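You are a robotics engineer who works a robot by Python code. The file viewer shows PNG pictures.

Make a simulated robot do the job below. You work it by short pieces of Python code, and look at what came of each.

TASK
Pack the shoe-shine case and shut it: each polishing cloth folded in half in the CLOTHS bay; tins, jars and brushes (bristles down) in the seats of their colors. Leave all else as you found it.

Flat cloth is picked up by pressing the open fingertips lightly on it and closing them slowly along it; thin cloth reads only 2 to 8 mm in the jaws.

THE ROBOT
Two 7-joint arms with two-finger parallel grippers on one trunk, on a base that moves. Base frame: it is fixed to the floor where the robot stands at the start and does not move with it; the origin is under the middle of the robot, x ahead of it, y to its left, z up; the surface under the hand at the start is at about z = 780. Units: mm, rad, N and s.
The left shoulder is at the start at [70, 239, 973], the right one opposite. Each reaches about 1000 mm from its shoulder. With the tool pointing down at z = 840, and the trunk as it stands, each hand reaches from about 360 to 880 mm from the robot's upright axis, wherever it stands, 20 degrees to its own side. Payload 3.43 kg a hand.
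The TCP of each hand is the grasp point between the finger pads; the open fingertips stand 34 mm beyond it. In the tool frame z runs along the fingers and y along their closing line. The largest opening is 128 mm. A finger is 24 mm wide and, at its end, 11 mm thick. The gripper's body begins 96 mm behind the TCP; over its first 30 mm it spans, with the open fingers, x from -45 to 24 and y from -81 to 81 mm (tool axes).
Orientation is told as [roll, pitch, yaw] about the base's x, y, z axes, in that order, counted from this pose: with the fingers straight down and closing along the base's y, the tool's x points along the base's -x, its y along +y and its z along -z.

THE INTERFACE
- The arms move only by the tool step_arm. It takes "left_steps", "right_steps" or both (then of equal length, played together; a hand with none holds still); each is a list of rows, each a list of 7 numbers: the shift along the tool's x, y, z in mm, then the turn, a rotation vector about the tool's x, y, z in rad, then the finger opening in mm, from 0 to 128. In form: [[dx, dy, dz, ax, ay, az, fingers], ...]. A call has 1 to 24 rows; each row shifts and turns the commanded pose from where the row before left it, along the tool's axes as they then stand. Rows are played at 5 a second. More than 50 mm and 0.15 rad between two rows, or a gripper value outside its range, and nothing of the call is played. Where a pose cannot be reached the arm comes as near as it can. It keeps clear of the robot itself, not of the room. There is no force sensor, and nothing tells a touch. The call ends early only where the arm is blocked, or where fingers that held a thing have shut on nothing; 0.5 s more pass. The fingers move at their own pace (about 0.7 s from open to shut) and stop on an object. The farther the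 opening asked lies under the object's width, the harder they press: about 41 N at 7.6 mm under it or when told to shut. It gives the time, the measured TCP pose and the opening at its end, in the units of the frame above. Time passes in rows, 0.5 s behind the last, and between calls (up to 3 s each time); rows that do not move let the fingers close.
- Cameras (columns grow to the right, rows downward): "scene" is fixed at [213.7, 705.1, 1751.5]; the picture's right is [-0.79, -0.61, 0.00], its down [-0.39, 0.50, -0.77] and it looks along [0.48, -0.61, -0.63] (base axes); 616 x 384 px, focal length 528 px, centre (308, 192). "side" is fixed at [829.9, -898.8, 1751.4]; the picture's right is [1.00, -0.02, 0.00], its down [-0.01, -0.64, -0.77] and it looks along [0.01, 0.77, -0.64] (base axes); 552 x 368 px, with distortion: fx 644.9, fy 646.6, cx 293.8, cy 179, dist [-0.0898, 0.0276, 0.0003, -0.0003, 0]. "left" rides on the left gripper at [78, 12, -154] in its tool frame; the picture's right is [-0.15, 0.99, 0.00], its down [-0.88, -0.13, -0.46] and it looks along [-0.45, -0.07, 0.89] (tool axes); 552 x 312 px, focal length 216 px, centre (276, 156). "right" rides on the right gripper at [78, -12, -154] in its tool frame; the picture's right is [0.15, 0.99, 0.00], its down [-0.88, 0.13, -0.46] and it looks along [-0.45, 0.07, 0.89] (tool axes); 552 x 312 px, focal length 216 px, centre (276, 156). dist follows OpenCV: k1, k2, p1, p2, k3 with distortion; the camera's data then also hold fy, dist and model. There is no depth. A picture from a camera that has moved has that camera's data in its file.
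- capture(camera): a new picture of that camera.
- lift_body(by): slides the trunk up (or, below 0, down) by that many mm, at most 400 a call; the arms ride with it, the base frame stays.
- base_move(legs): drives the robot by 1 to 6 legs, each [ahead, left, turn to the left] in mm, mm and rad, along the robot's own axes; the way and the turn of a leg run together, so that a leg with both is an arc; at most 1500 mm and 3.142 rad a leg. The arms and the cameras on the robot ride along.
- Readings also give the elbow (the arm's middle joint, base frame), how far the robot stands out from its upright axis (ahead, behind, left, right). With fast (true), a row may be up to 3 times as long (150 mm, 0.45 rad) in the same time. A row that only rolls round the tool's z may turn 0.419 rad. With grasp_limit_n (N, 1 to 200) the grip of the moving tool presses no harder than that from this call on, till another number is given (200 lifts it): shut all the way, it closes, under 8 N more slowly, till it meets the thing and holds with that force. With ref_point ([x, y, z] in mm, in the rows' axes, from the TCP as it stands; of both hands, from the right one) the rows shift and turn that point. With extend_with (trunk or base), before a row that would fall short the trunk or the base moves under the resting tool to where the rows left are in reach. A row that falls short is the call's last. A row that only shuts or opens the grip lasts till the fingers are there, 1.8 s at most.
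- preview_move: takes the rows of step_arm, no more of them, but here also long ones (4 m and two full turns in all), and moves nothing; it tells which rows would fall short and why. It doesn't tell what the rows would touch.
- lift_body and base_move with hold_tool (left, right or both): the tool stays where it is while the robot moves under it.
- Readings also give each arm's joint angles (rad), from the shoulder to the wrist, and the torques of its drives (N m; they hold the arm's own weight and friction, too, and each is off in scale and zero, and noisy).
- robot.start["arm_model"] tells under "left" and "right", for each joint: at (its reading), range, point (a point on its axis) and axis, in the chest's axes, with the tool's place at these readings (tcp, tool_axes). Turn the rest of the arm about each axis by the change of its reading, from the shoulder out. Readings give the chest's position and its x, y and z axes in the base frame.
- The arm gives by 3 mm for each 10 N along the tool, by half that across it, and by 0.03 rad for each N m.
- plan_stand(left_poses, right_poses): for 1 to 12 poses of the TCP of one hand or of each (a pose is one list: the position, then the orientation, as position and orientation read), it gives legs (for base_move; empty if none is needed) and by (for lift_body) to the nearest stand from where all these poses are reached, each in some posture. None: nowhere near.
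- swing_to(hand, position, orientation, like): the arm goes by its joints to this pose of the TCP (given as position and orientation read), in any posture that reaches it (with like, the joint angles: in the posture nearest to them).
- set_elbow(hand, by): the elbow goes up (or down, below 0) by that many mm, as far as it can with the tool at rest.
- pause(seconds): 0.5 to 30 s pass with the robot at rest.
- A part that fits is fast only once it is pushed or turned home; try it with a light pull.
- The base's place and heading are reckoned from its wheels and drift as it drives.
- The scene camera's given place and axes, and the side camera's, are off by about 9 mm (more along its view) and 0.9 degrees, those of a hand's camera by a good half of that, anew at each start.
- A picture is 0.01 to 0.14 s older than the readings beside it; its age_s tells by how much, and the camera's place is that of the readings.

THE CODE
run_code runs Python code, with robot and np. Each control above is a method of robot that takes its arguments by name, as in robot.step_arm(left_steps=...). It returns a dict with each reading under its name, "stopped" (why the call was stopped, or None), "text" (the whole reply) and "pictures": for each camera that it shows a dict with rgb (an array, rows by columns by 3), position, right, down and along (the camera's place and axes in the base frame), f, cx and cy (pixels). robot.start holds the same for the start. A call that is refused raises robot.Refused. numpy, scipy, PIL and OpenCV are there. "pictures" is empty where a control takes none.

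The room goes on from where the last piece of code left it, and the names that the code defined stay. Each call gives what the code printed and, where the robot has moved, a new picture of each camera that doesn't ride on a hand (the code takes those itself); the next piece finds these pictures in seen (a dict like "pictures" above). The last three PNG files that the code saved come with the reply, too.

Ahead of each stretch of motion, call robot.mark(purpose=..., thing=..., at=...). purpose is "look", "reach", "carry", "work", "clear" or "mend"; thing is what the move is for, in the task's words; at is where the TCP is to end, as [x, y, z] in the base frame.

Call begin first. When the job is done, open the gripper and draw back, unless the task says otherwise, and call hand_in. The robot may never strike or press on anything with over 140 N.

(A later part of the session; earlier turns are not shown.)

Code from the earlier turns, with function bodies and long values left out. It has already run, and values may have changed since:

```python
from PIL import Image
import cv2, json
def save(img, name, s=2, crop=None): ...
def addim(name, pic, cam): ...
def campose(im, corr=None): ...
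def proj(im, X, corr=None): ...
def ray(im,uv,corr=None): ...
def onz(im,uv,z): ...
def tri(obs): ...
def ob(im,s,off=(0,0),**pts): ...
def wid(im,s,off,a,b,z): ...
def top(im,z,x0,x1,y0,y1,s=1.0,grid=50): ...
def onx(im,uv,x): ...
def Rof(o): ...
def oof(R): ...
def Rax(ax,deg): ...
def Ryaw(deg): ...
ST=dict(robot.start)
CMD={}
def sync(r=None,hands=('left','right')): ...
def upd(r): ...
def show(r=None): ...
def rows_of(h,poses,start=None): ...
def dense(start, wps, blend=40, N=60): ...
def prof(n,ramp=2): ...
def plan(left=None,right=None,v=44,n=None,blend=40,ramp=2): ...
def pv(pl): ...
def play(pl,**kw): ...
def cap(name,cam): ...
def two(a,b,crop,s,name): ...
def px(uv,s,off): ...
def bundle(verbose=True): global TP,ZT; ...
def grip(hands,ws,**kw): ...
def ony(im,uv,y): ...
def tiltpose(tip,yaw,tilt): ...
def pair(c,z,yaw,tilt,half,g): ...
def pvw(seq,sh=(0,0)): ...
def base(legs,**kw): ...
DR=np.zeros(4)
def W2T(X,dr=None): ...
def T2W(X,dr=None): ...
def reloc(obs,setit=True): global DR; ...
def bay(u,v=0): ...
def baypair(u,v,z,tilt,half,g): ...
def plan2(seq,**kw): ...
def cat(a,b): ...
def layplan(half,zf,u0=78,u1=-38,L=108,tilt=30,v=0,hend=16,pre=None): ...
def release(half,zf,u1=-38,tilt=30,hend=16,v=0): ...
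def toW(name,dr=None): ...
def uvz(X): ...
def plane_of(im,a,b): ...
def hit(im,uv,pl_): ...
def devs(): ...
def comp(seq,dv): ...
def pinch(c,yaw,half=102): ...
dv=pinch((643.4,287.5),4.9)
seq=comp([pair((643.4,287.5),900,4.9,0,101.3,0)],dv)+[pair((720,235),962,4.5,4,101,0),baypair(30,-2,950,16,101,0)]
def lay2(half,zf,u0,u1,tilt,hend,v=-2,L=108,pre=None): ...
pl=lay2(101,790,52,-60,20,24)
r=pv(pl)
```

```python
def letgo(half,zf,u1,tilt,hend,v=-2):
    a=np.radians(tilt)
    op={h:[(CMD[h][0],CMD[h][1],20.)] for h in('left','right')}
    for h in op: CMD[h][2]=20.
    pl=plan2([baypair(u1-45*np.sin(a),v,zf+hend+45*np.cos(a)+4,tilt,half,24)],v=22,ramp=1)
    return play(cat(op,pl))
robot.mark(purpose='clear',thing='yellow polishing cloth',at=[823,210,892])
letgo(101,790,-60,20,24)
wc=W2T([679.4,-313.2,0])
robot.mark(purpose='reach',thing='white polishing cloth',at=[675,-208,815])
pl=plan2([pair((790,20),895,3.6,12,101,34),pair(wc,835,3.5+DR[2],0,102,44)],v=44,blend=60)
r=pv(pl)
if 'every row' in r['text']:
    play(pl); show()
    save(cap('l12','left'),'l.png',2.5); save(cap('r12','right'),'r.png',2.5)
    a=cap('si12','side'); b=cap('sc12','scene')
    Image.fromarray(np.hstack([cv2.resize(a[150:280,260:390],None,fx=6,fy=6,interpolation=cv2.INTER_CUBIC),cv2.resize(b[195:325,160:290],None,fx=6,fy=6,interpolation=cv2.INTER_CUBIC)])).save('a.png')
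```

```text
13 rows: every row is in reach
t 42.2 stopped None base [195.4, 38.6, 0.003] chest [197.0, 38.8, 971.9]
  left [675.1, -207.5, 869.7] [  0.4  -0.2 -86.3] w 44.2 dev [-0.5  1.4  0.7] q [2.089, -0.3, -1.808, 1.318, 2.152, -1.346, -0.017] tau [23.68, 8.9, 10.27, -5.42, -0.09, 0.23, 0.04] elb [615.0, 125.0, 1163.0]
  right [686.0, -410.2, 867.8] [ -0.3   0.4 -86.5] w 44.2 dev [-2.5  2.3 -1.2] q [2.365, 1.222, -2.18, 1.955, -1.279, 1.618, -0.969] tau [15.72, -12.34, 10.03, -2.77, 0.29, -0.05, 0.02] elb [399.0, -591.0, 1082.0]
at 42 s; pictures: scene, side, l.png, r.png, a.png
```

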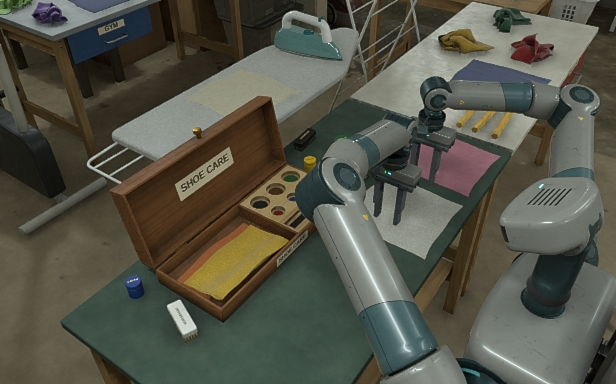

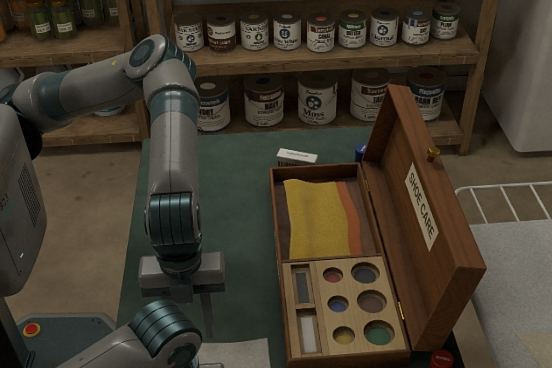

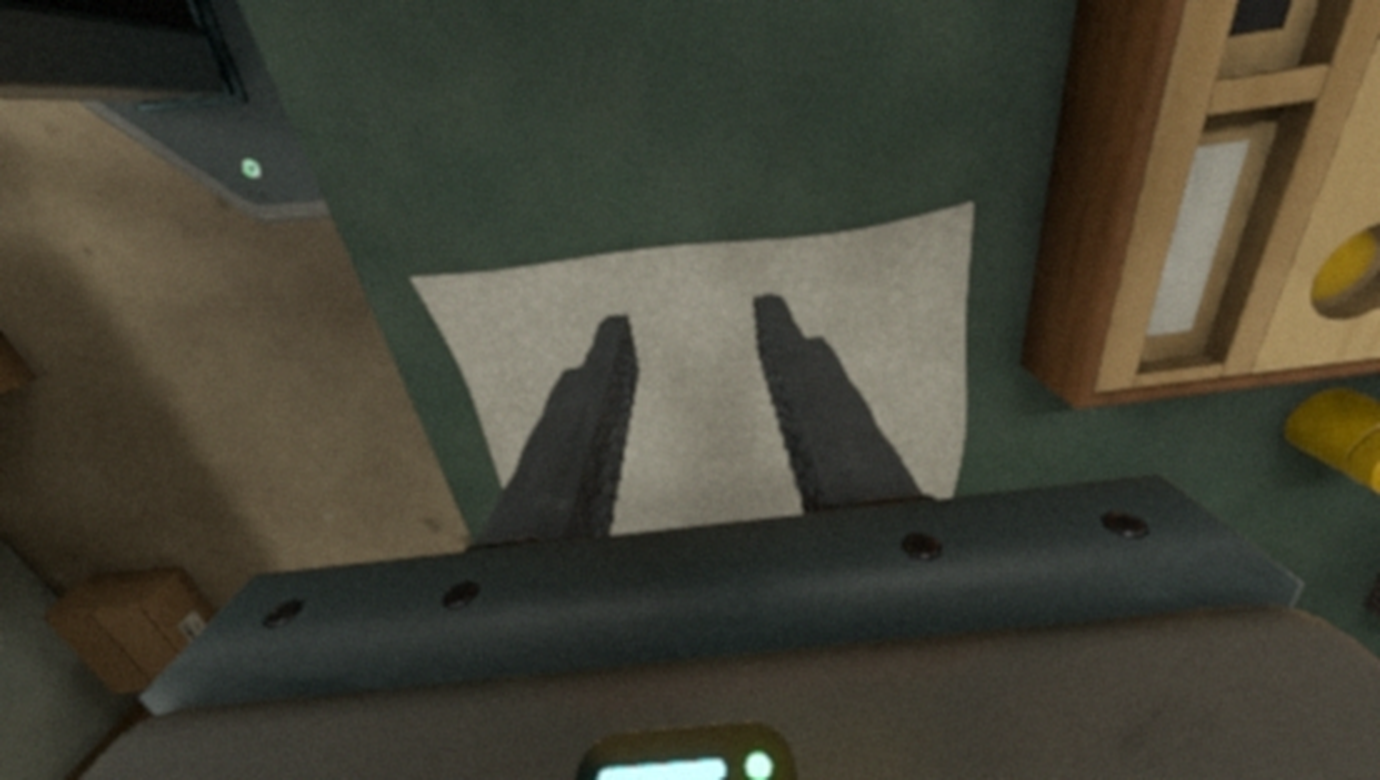

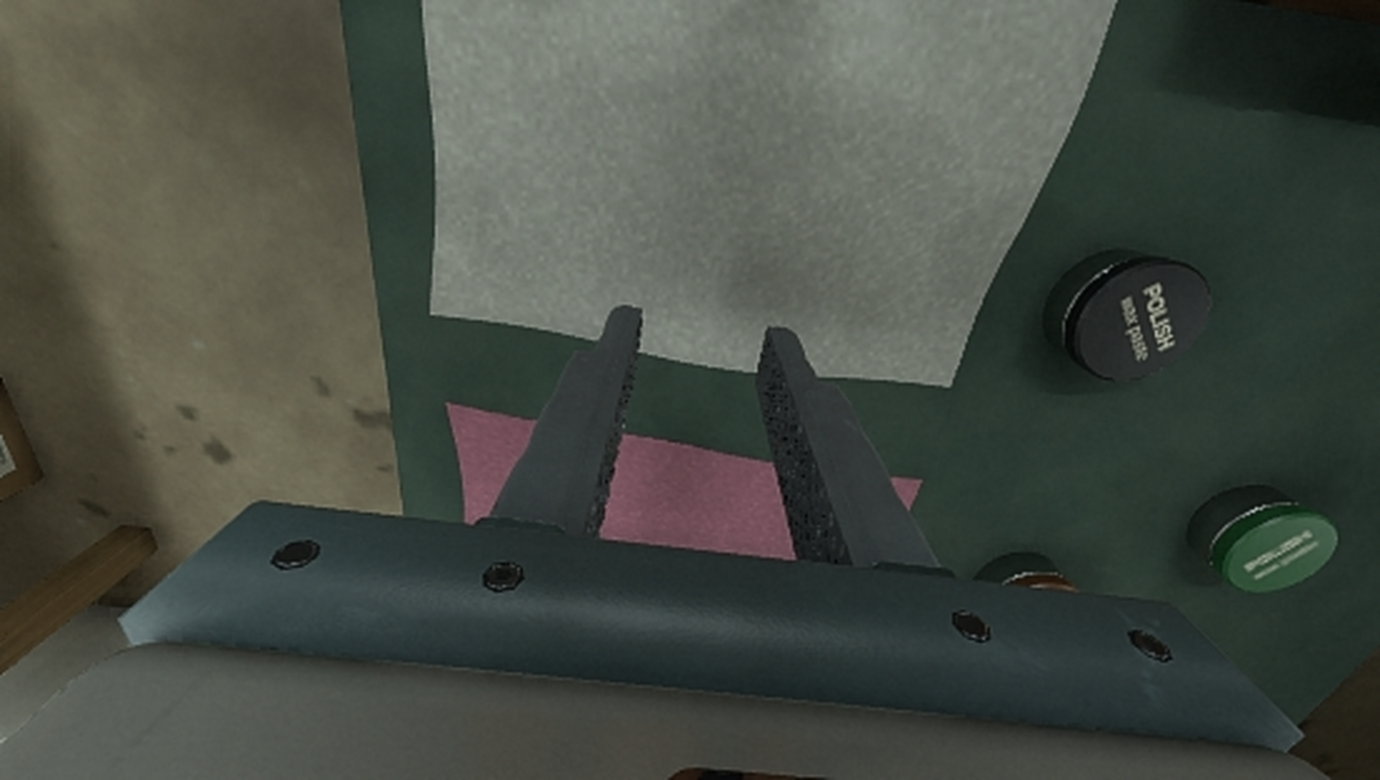

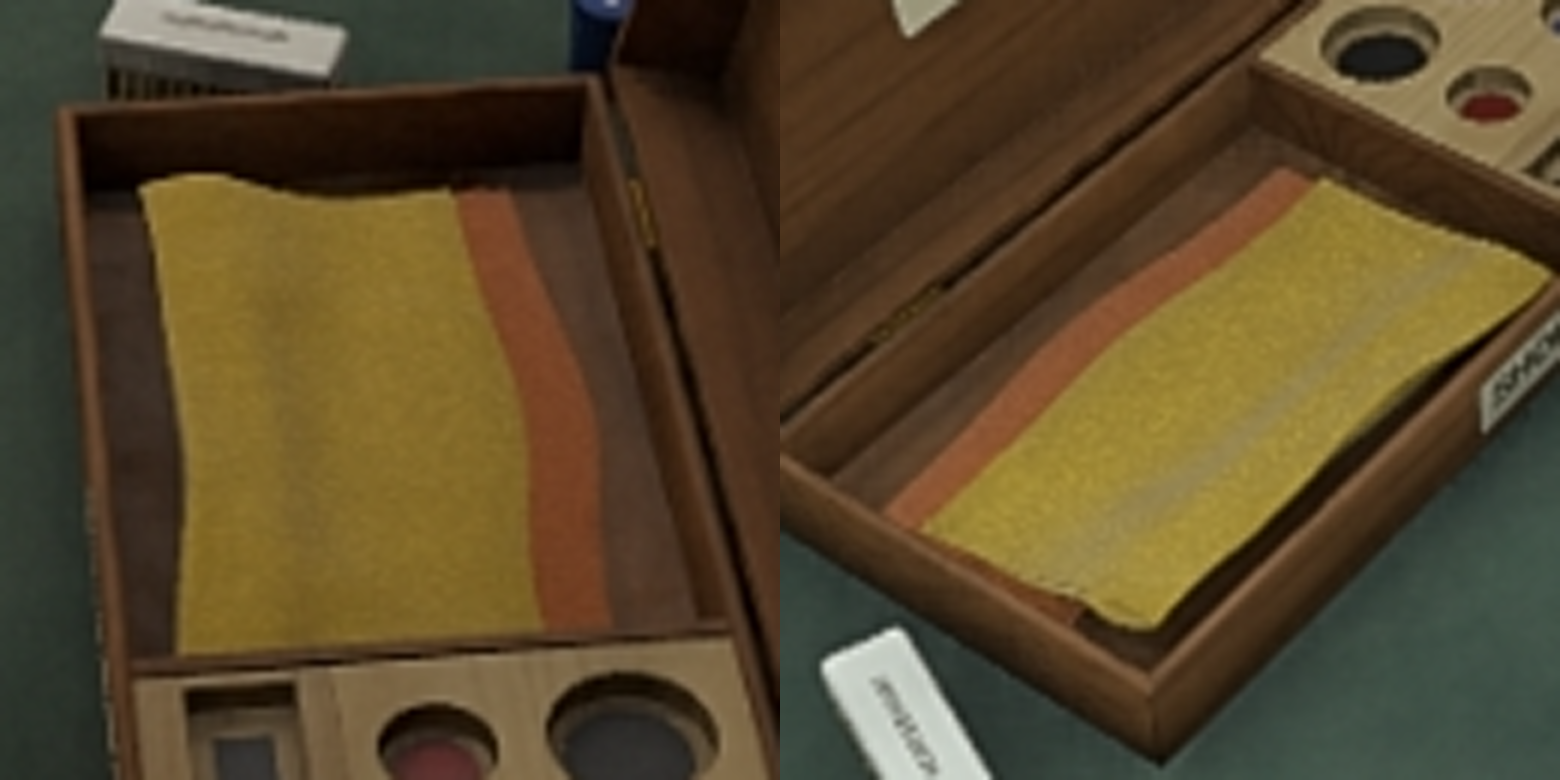

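```python
def clothmid(d):
    Y={k:onz(im,np.array(uv)/2.5,781.3) for k,(im,uv) in d.items()}
    l=(Y['NL']+Y['FL'])/2; r=(Y['NR']+Y['FR'])/2
    yaw=np.degrees(np.arctan2(-(l-r)[0],(l-r)[1])); c=(l+r)/2+[1.4,-1.3,0]
    print(Y,c,yaw); return c[:2],yaw
toW('l12');toW('r12')
wc,wy=clothmid(dict(NL=('l12',(410,276)),FL=('l12',(974,201)),NR=('r12',(430,315)),FR=('r12',(951,387))))
dv=pinch(wc,wy)
save(cap('l13','left'),'l.png',2); save(cap('r13','right'),'r.png',2)
```

```text
{'NL': array([ 547. , -191.5,  781.3]), 'FL': array([ 799.8, -177.3,  781.3]), 'NR': array([ 563.3, -441.5,  781.3]), 'FR': array([ 816.4, -427. ,  781.3])} [ 683.  -310.6  781.3] 3.7690233077640456
press {'left': [0.3, 0.2, 1.7], 'right': [-0.3, 1.0, 1.6]} [[676.6, -208.7, 815.7], [689.4, -411.4, 815.6]]
t 50.4 stopped None base [195.4, 38.6, 0.003] chest [196.7, 39.1, 973.0]
  left [677.1, -208.5, 815.7] [  0.3  -0.3 -86. ] w 2.6 dev [0.3 1.8 2.4] q [2.023, -0.318, -1.874, 1.349, 2.105, -1.26, 0.012] tau [21.87, 7.78, 8.15, -4.3, 0.11, -0.41, 0.18] elb [625.0, 119.0, 1138.0]
  right [689.2, -411.1, 815.8] [  0.    0.7 -86.5] w 6.7 dev [-3.   3.6  0.6] q [2.225, 1.255, -2.143, 1.983, -1.367, 1.539, -0.96] tau [14.66, -8.81, 7.96, -3.09, -0.1, 0.63, -0.06] elb [403.0, -596.0, 1056.0]
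at 50 s; pictures: scene, side, l.png, r.png
```

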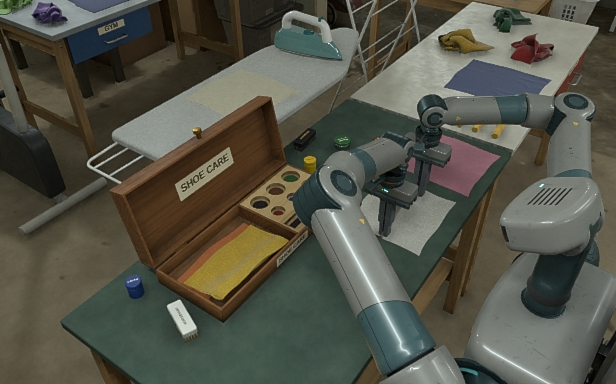

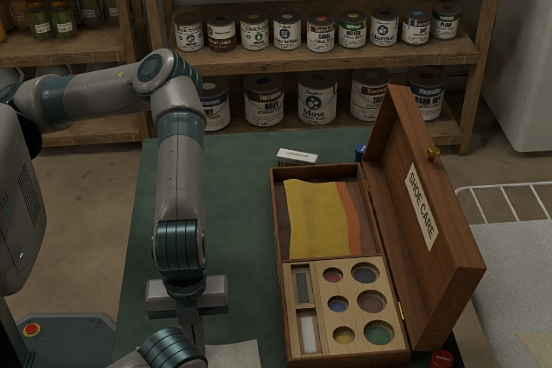

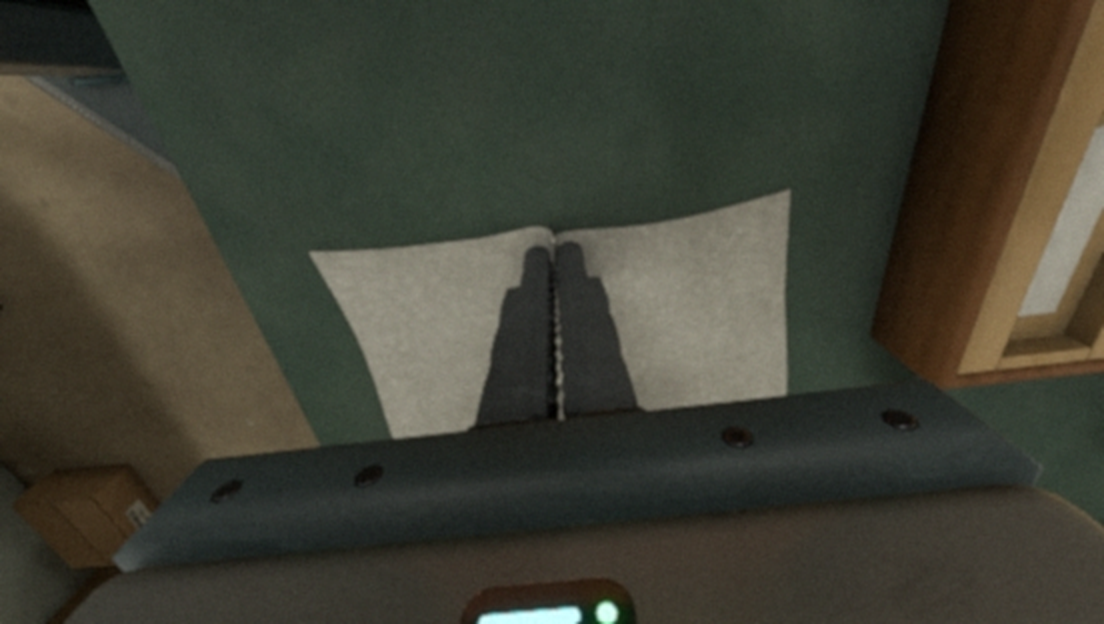

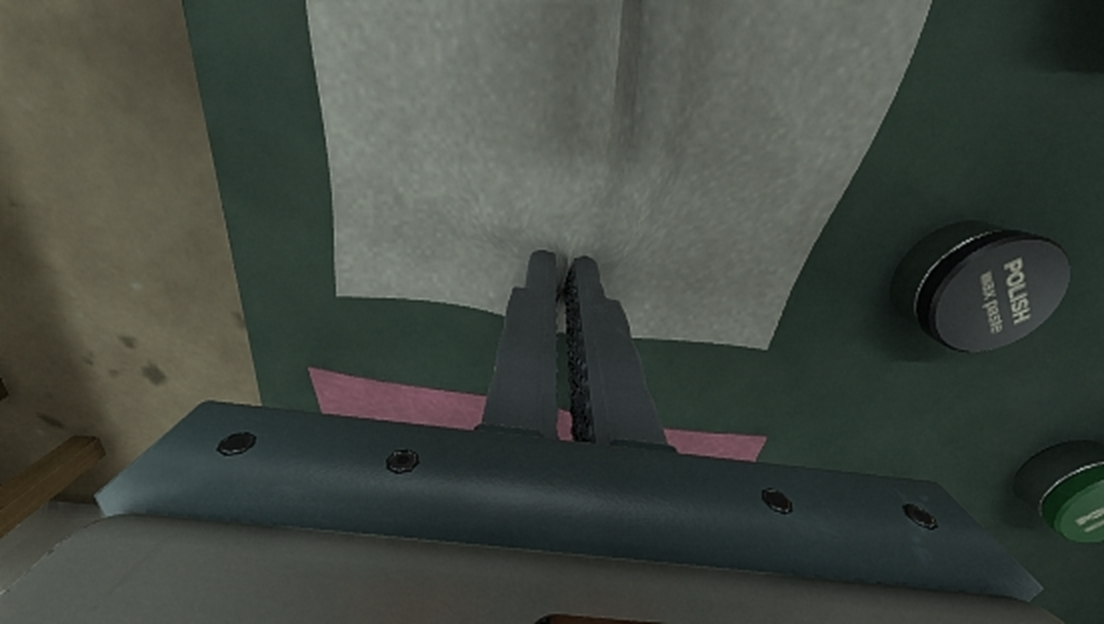

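```python
robot.mark(purpose='carry',thing='white polishing cloth',at=[860,212,850])
seq=comp([pair(wc,935,wy,0,101.3,0)],dv)
play(plan2(seq,v=28)); show()
save(cap('l14','left'),'l.png',2); save(cap('r14','right'),'r.png',2)
save(cap('sc14','scene'),'a.png',6,(340,120,500,270))
```

```text
t 52.6 stopped None base [195.4, 38.6, 0.003] chest [197.0, 38.8, 972.0]
  left [676.5, -209.2, 968.3] [  0.2  -0.2 -86.1] w 2.6 dev [-0.4  1.8  0. ] q [2.196, -0.305, -1.717, 1.162, 2.244, -1.518, -0.101] tau [24.76, 10.87, 10.23, -5.97, -0.04, -0.11, 0.22] elb [590.0, 123.0, 1202.0]
  right [690.0, -412.1, 969.0] [ -0.2   0.6 -86.5] w 6.1 dev [-2.2  1.9 -1.2] q [2.442, 1.152, -2.054, 1.812, -1.164, 1.806, -1.004] tau [17.16, -12.99, 10.16, -3.88, 0.08, 0.19, -0.07] elb [407.0, -577.0, 1116.0]
at 54 s; pictures: scene, side, l.png, r.png, a.png
```

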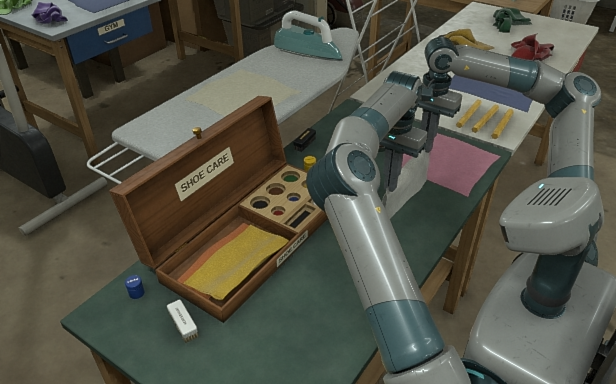

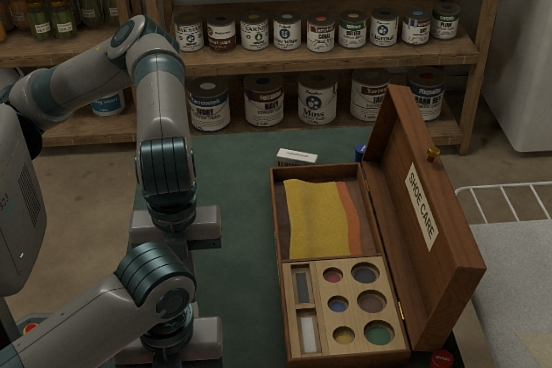

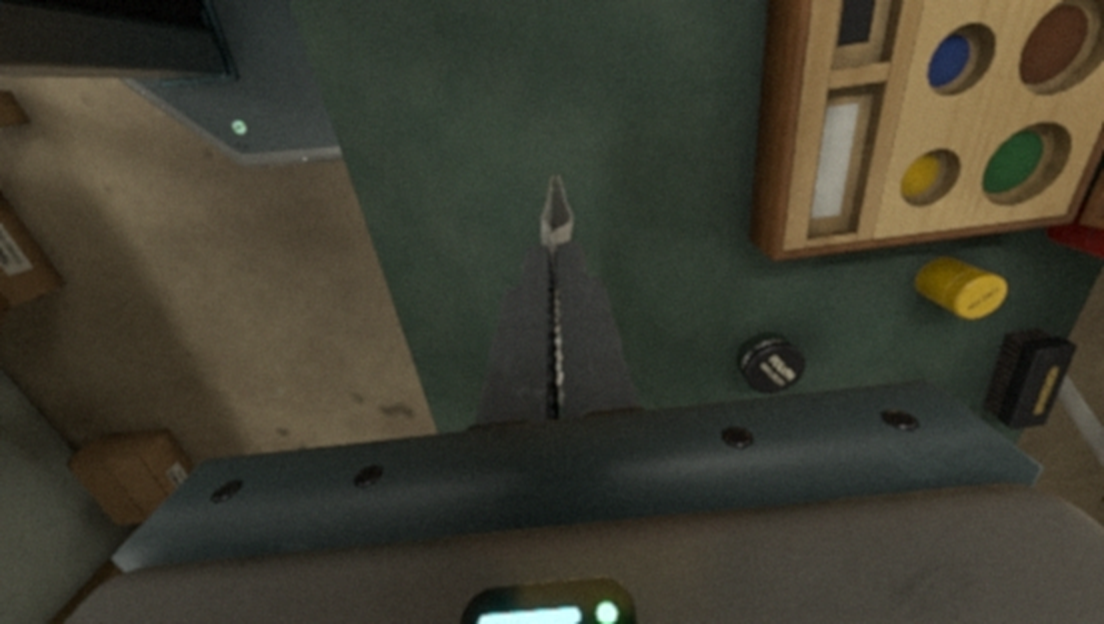

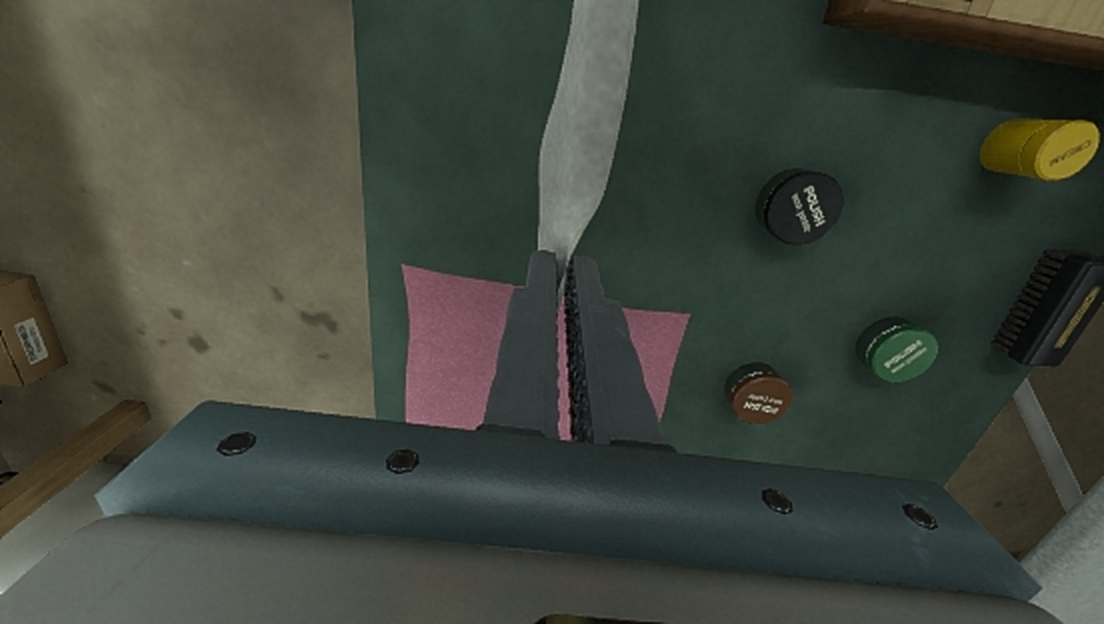

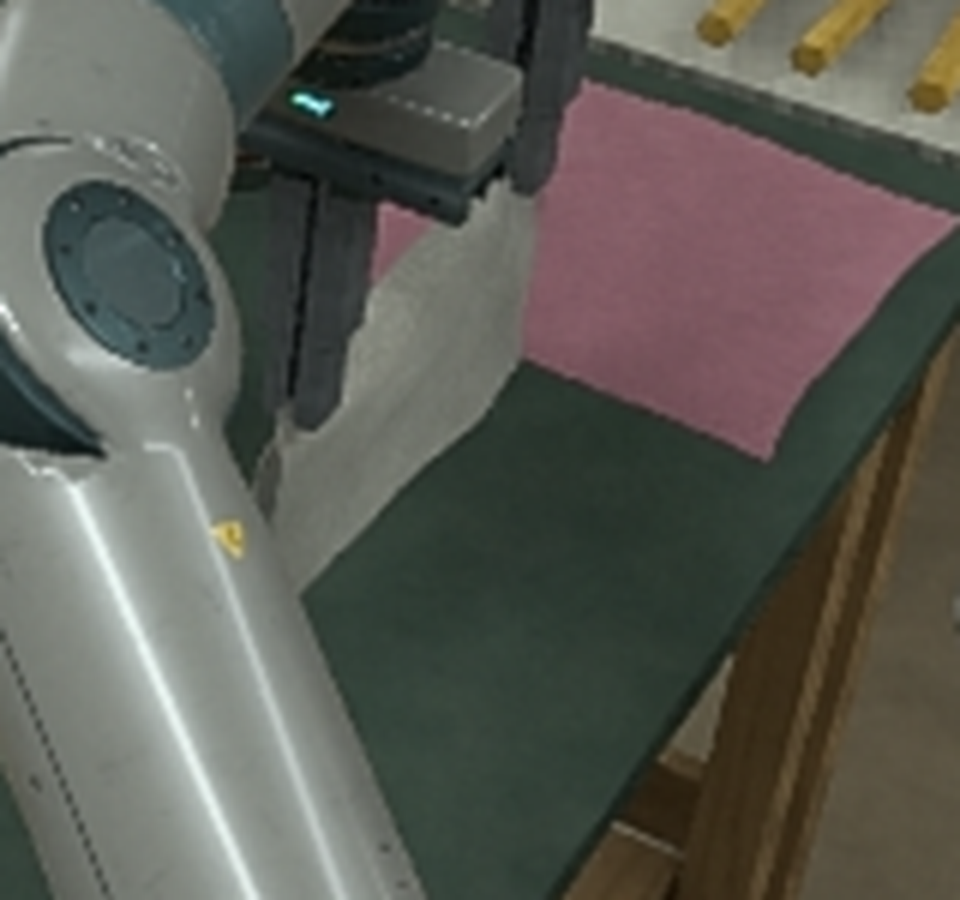

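```python
pre=[pair((745,-150),962,3.7,4,101,0),baypair(10,-12,962,18,101,0),baypair(62,-2,945,25,101,0)]
pl=plan2(pre+[baypair(80,-2,792+116,28,101,0)],v=36,blend=45,ramp=2)
ss=prof(11,1)[0]; u0,u1,zf,hend,L=80,-27,792,30,108
lay=[baypair(u0+(u1-u0)*s,-2,zf+hend+(L+8-hend)*(1-s**1.35),28,101,0) for s in ss]
pl2={'left':[s[0] for s in lay],'right':[s[1] for s in lay]}
r=pv(cat(pl,pl2))
if 'every row' in r['text']:
    r=play(pl)
    if not r['stopped']: play(pl2)
    show()
    save(cap('l15','left'),'l.png',2); save(cap('r15','right'),'r.png',2)
    save(cap('si15','side'),'a.png',5,(200,100,420,300))
```

```text
30 rows: every row is in reach
t 62.5 stopped None base [195.4, 38.6, 0.003] chest [197.9, 42.0, 972.2]
  left [867.9, 213.1, 852.6] [ 28.    0.  -86.3] w 2.6 dev [0.2 1.2 0.6] q [2.091, 0.579, -2.042, 1.899, 1.431, -1.161, -0.171] tau [27.43, -3.57, 11.01, -4.92, -0.37, 0.19, 0.06] elb [594.0, 493.0, 1146.0]
  right [879.4, 12.0, 852.2] [ 27.6   0.3 -86.5] w 2.2 dev [-1.2  1.7  0.2] q [2.119, 0.276, -2.087, 1.74, -1.592, 1.037, -0.166] tau [27.26, 2.44, 9.31, -5.04, -0.4, -0.09, -0.05] elb [632.0, -285.0, 1177.0]
at 63 s; pictures: scene, side, l.png, r.png, a.png
```

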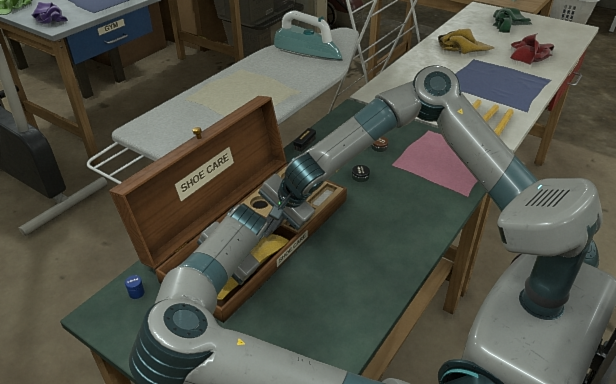

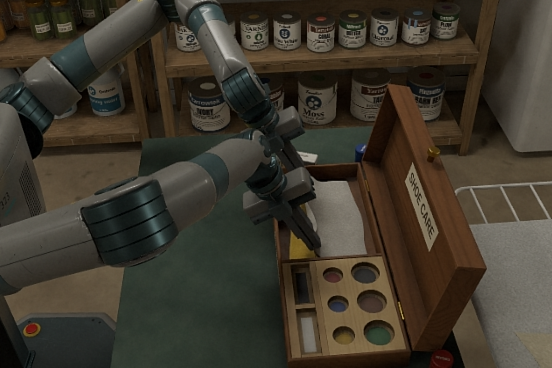

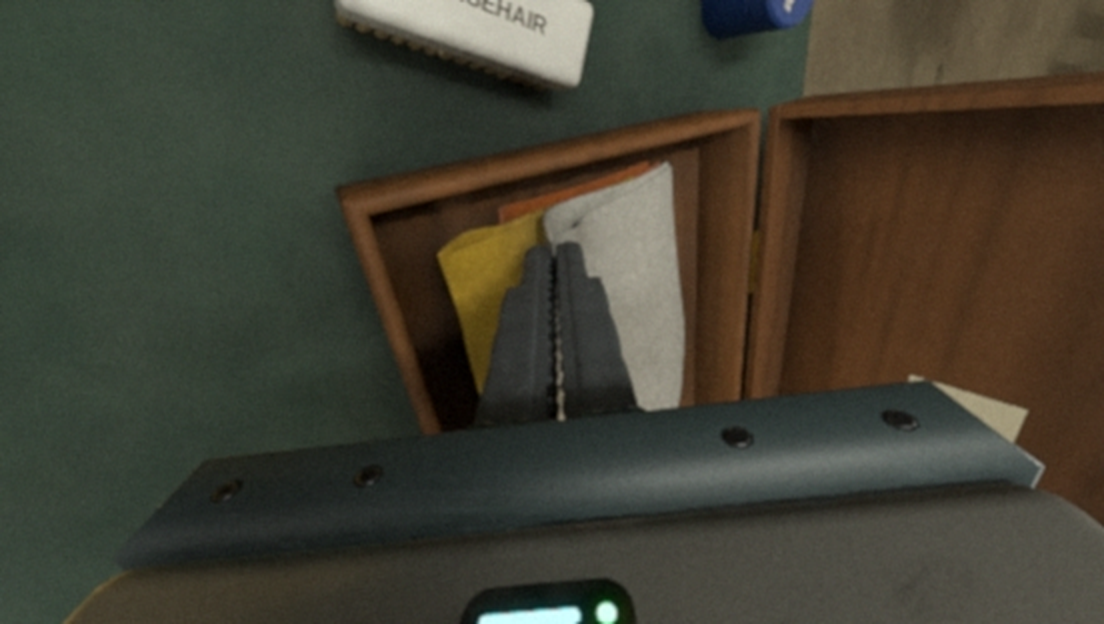

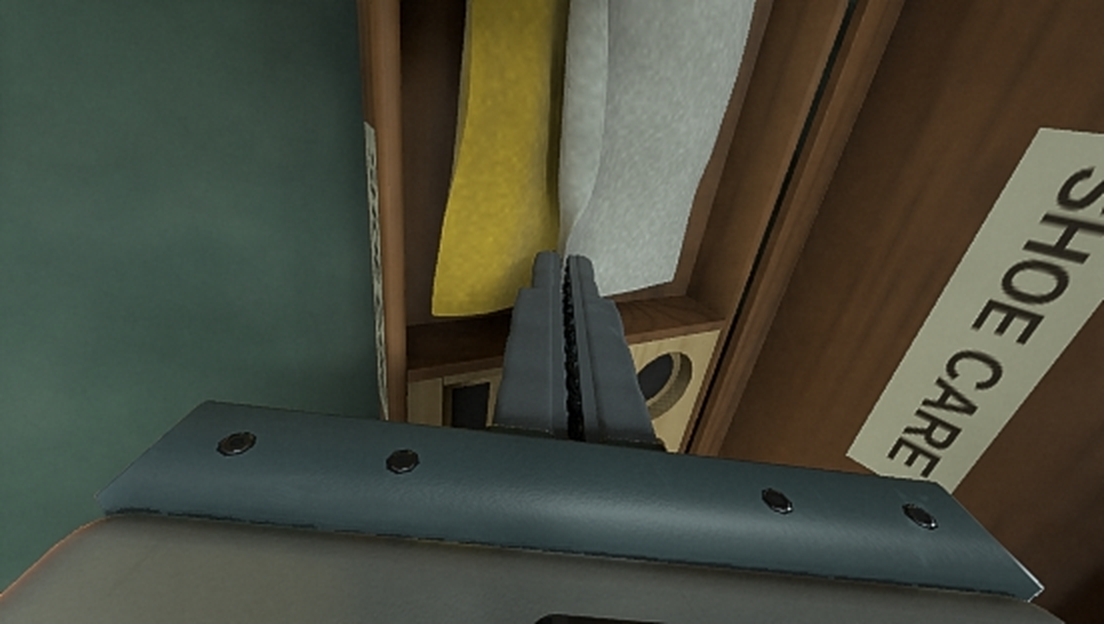

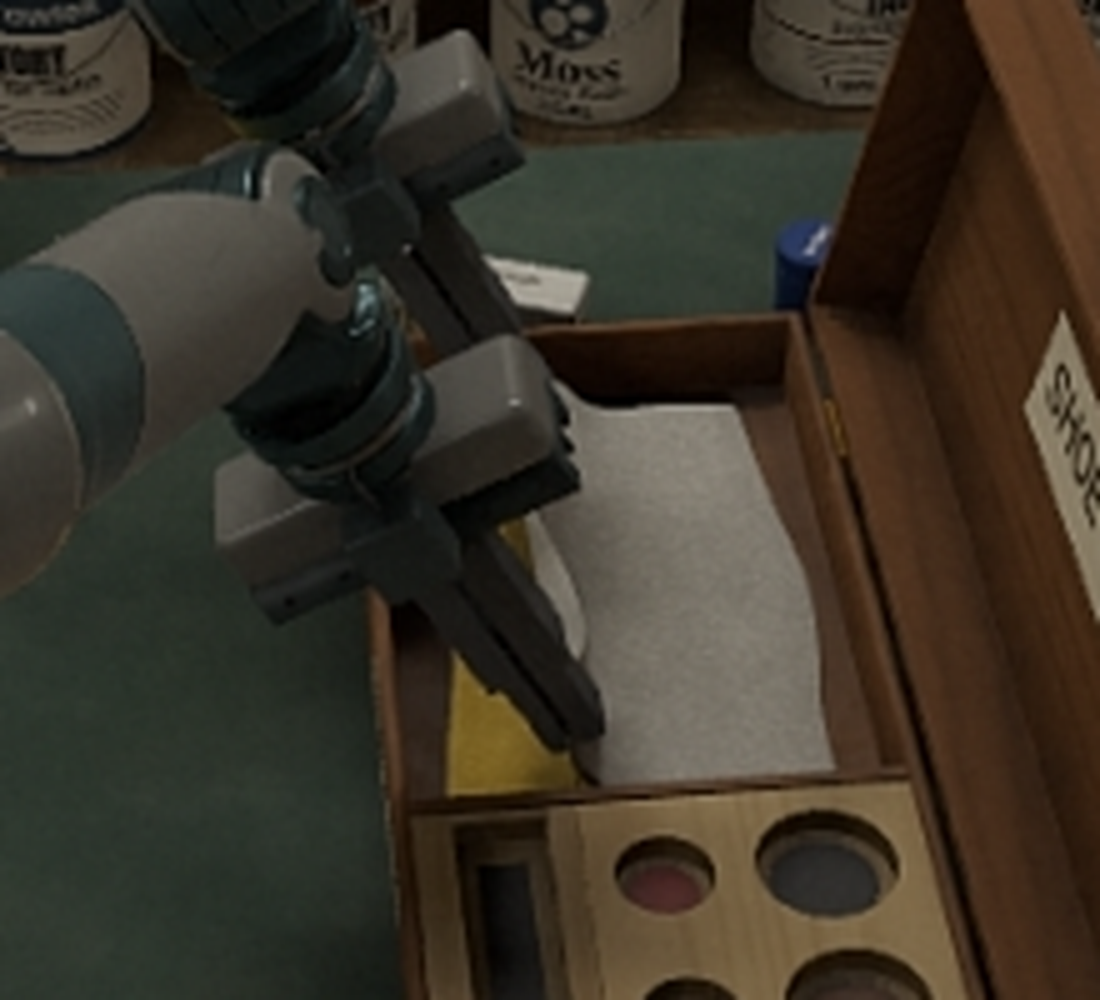

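```python
robot.mark(purpose='clear',thing='white polishing cloth',at=[847,211,896])
letgo(101,792,-27,28,30); show()
def rel(pose,b):
    b0=np.array(ST['robot x, y, heading']); Rz=Rax([0,0,1],np.degrees(b0[2])-b[2]+1e-9)
    return (Rz@(np.array(pose[0],float)-[b[0],b[1],0])+[b0[0],b0[1],0],Rz@pose[1],pose[2])
def pvb(b,left=None,right=None):
    kw={h+'_steps':rows_of(h,[rel(p,b) for p in s]) for h,s in(('left',left),('right',right)) if s}
    t=robot.preview_move(**kw)['text']; print(b,t[:330]); return 'every row' in t
pk=[pair((698,-612),835,1.9,0,102,44),pair((698,-612),780,1.9,0,102,44),pair((698,-612),960,1.9,0,102,44)]
by=[pair((760,-200),960,3,10,101,0),baypair(52,-2,950,20,101,0),baypair(52,-2,910,20,101,0),baypair(-60,-2,825,20,101,0)]
for b in [(215,-260,0),(215,-200,0),(225,-200,-10),(225,-150,-10),(230,-150,0),(230,-100,0),(225,-60,0)]:
    pvb(b,[s[0] for s in pk],[s[1] for s in pk]); pvb(b,[s[0] for s in by],[s[1] for s in by])
save(cap('l16','left'),'l.png',2); save(cap('r16','right'),'r.png',2)
save(cap('si16','side'),'a.png',5,(200,100,420,300))
```

```text
t 64.2 stopped None base [195.4, 38.6, 0.003] chest [197.6, 41.9, 972.2]
  left [846.2, 212.0, 895.3] [ 28.5  -0.2 -86.3] w 23.4 dev [-0.4  1.4 -0.5] q [2.159, 0.602, -1.998, 1.944, 1.492, -1.22, -0.173] tau [25.18, -4.82, 11.26, -5.62, -0.48, 0.07, 0.05] elb [577.0, 500.0, 1167.0]
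  right [857.9, 10.6, 895.6] [ 28.2   0.1 -86.5] w 23.4 dev [-1.6  1.6 -0.2] q [2.189, 0.3, -2.046, 1.787, -1.539, 1.091, -0.168] tau [26.78, 2.24, 9.34, -5.32, -0.23, -0.05, -0.03] elb [614.0, -295.0, 1203.0]
(215, -260, 0) every row is in reach
(215, -260, 0) right hand would fall short: row 2, 3, 4 (row 2: joint 2 at its end (1 is at the shoulder); short by 83.0 mm and 0.035 rad; the last pose is in reach with the trunk moved by 200.0 mm; with extend_with the robot looks for a place from which the rows are in reach)
(215, -200, 0) left hand would fall short: row 1, 2, 3 (row 1: the arm would meet the robot's body; short by 32.0 mm and 0.035 rad; no clear posture reaches the last pose from here; it does with the base 71.0 mm ahead and -71.0 to the left and the trunk moved by 150.0; with extend_with the robot looks for a place from which the rows are in rea
(215, -200, 0) right hand would fall short: row 2, 3 (row 2: the arm would meet the robot's body; short by 31.0 mm and 0.017 rad; the last pose is in reach with the trunk moved by 200.0 mm; with extend_with the robot looks for a place from which the rows are in reach)
(225, -200, -10) every row is in reach
(225, -200, -10) right hand would fall short: row 2, 3, 4 (row 2: the arm would meet the robot's body; short by 102.0 mm and 0.052 rad; the last pose is in reach with the trunk moved by 150.0 mm; with extend_with the robot looks for a place from which the rows are in reach)
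(225, -150, -10) left hand would fall short: row 3 (row 3: the arm would meet the robot's body; short by 79.0 mm and 0.0 rad; the last pose is in reach with the trunk moved by 200.0 mm; with extend_with the robot looks for a place from which the rows are in reach)
(225, -150, -10) right hand would fall short: row 2, 3, 4 (row 2: the arm would meet the robot's body; short by 59.0 mm and 0.017 rad; the last pose is in reach with the trunk moved by 150.0 mm; with extend_with the robot looks for a place from which the rows are in reach)
(230, -150, 0) left hand would fall short: row 1, 2, 3 (row 1: the arm would meet the robot's body; short by 86.0 mm and 0.07 rad; no clear posture reaches the last pose from here; it does with the base 0.0 mm ahead and -100.0 to the left and the trunk moved by 150.0; with extend_with the robot looks for a place from which the rows are in reac
(230, -150, 0) every row is in reach
(230, -100, 0) left hand would fall short: row 1, 2, 3 (row 1: the arm would meet the robot's body; short by 139.0 mm and 0.105 rad; no clear posture reaches the last pose from here; it does with the base 0.0 mm ahead and -200.0 to the left and the trunk moved by 300.0; with extend_with the robot looks for a place from which the rows are in re
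(230, -100, 0) every row is in reach
(225, -60, 0) left hand would fall short: row 1, 2, 3 (row 1: the arm would meet the robot's body; short by 182.0 mm and 0.14 rad; no clear posture reaches the last pose from here; it does with the base 0.0 mm ahead and -200.0 to the left and the trunk moved by 150.0; with extend_with the robot looks for a place from which the rows are in rea
(225, -60, 0) every row is in reach
at 64 s; pictures: scene, side, l.png, r.png, a.png
```

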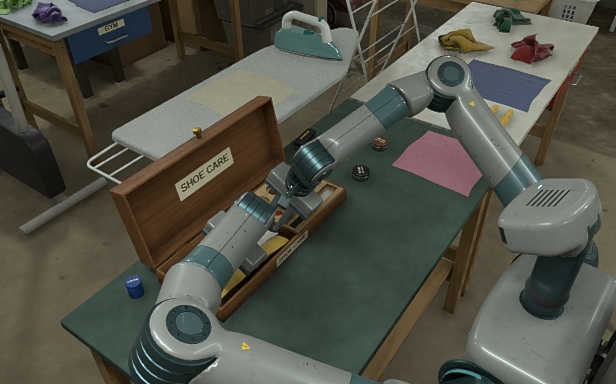

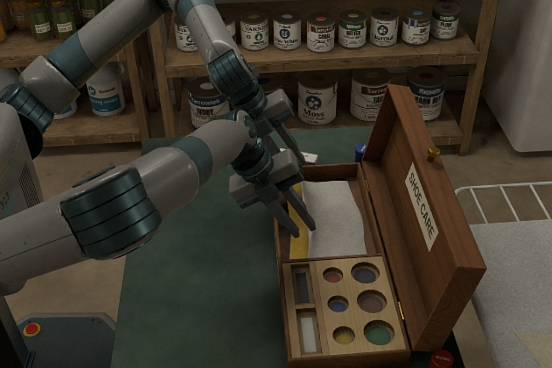

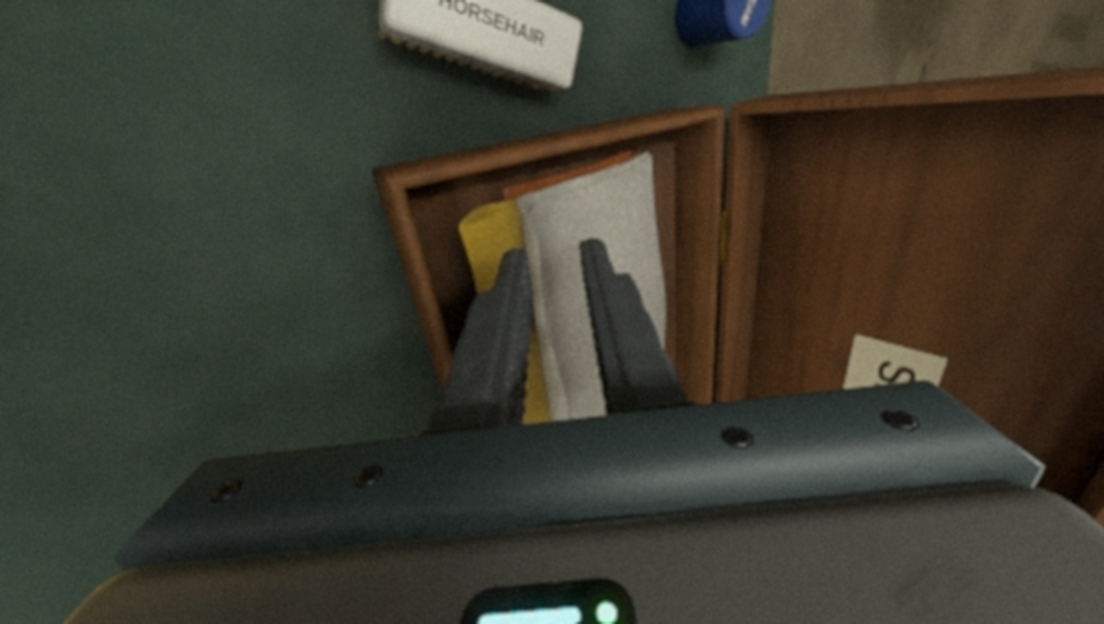

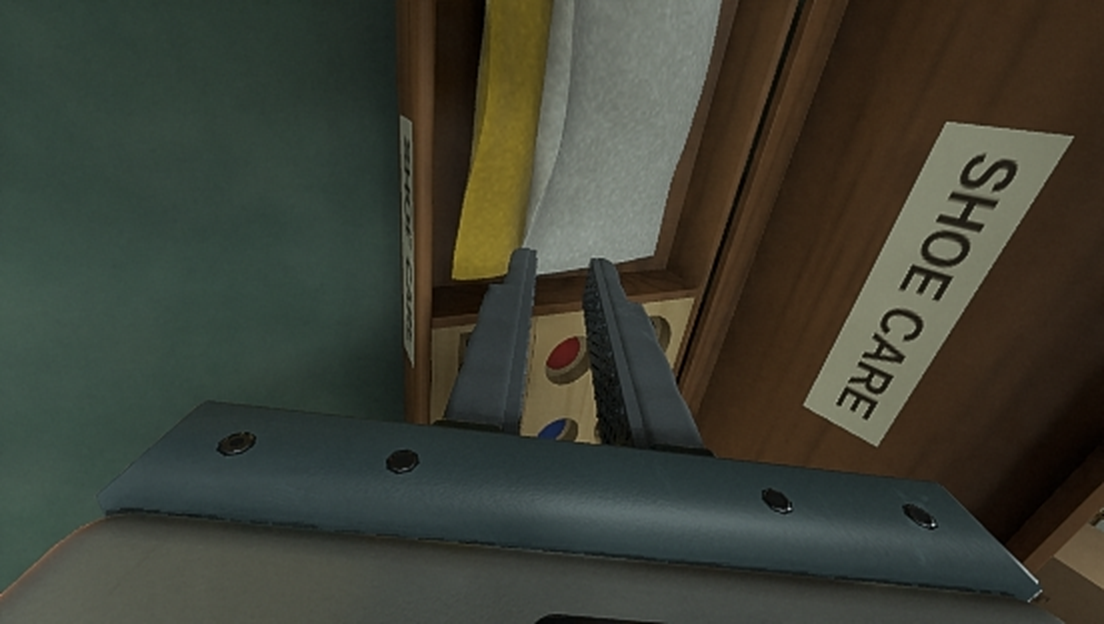

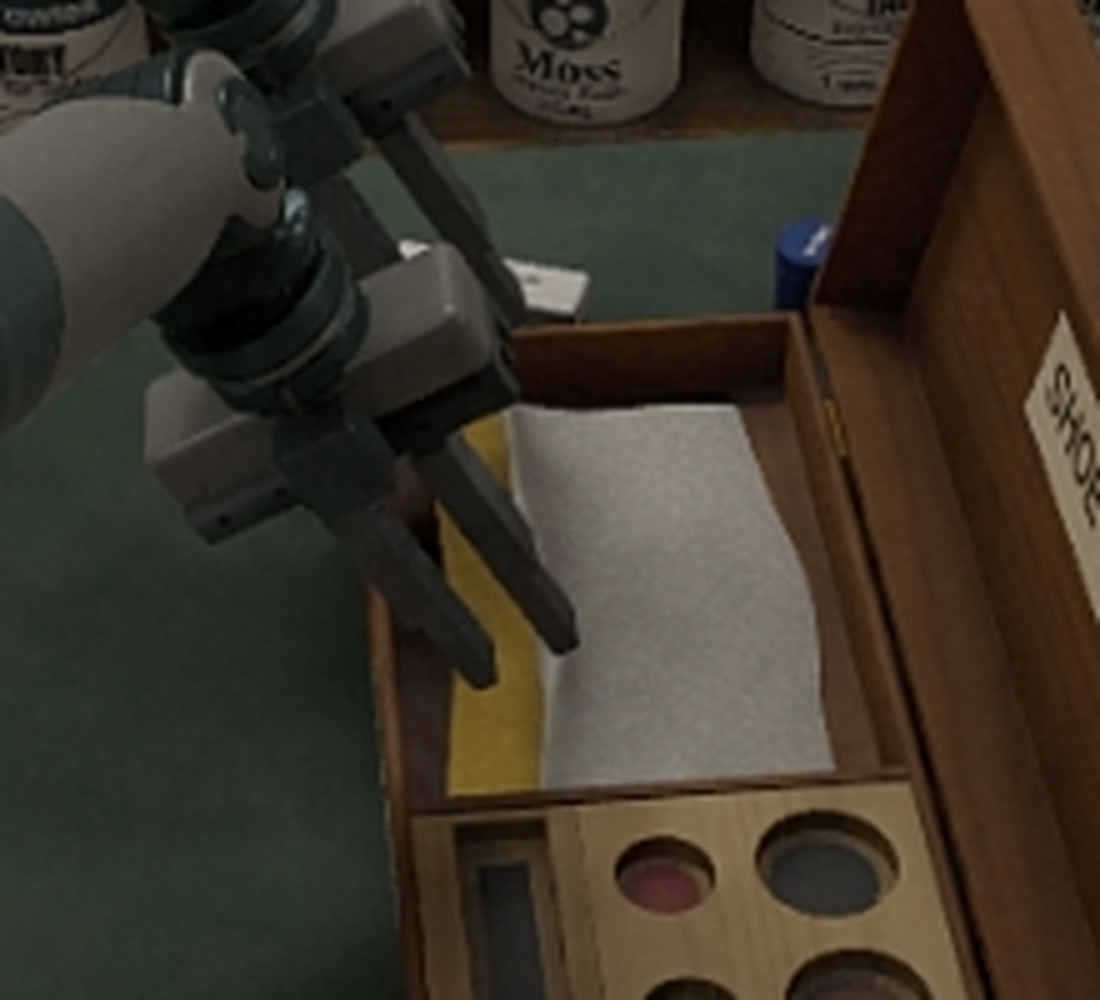

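```python
for n in ['l10','r10','l11','r11','l14','r14','l15','r15','l16','r16']: toW(n)
robot.mark(purpose='reach',thing='pink polishing cloth',at=[696,-508,815])
base([[15,-315,0]]); show()
pc=W2T([698.1,-612.6,0])
pl=plan2([pair((800,-330),885,3,14,101,34),pair(pc,835,1.9+DR[2],0,102,44)],v=44,blend=60)
r=pv(pl)
if 'every row' in r['text']:
    play(pl); show()
    save(cap('l17','left'),'l.png',2.5); save(cap('r17','right'),'r.png',2.5)
    a=cap('si17','side'); b=cap('sc17','scene')
    Image.fromarray(np.hstack([cv2.resize(a[150:280,260:390],None,fx=6,fy=6,interpolation=cv2.INTER_CUBIC),cv2.resize(b[195:325,160:290],None,fx=6,fy=6,interpolation=cv2.INTER_CUBIC)])).save('a.png')
```

```text
t 66.7 stopped None base [212.8, -278.4, 0.007] chest [216.3, -278.4, 972.6]
  left [864.6, -107.6, 895.9] [ 28.2  -0.1 -86.2] w 23.4 dev [ 1.3 -3.8  0.1] q [2.159, 0.6, -1.997, 1.939, 1.499, -1.222, -0.18] tau [23.98, -4.76, 11.36, -4.54, -0.52, 0.05, 0.25] elb [595.0, 180.0, 1167.0]
  right [876.7, -309.0, 896.2] [ 27.8   0.3 -86.5] w 23.4 dev [-0.3 -3.6  0.4] q [2.197, 0.295, -2.058, 1.782, -1.522, 1.077, -0.176] tau [26.12, 1.96, 9.31, -5.38, -0.38, -0.16, -0.1] elb [631.0, -613.0, 1206.0]
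13 rows: every row is in reach
t 70.6 stopped None base [212.8, -278.4, 0.007] chest [215.8, -281.1, 972.7]
  left [698.6, -511.4, 868.6] [  0.3   0.2 -88. ] w 44.2 dev [ 0.9 -3.3 -0.4] q [2.039, -0.258, -1.756, 1.353, 2.077, -1.393, -0.019] tau [23.85, 8.55, 10.08, -4.8, 0.04, 0.1, 0.2] elb [647.0, -177.0, 1151.0]
  right [702.4, -714.0, 868.0] [ -0.1   0.4 -88.1] w 43.2 dev [-2.5 -2.  -1. ] q [2.334, 1.213, -2.136, 1.988, -1.279, 1.614, -0.892] tau [15.71, -11.33, 10.22, -2.74, 0.22, -0.11, -0.01] elb [424.0, -909.0, 1082.0]
at 71 s; pictures: scene, side, l.png, r.png, a.png
```

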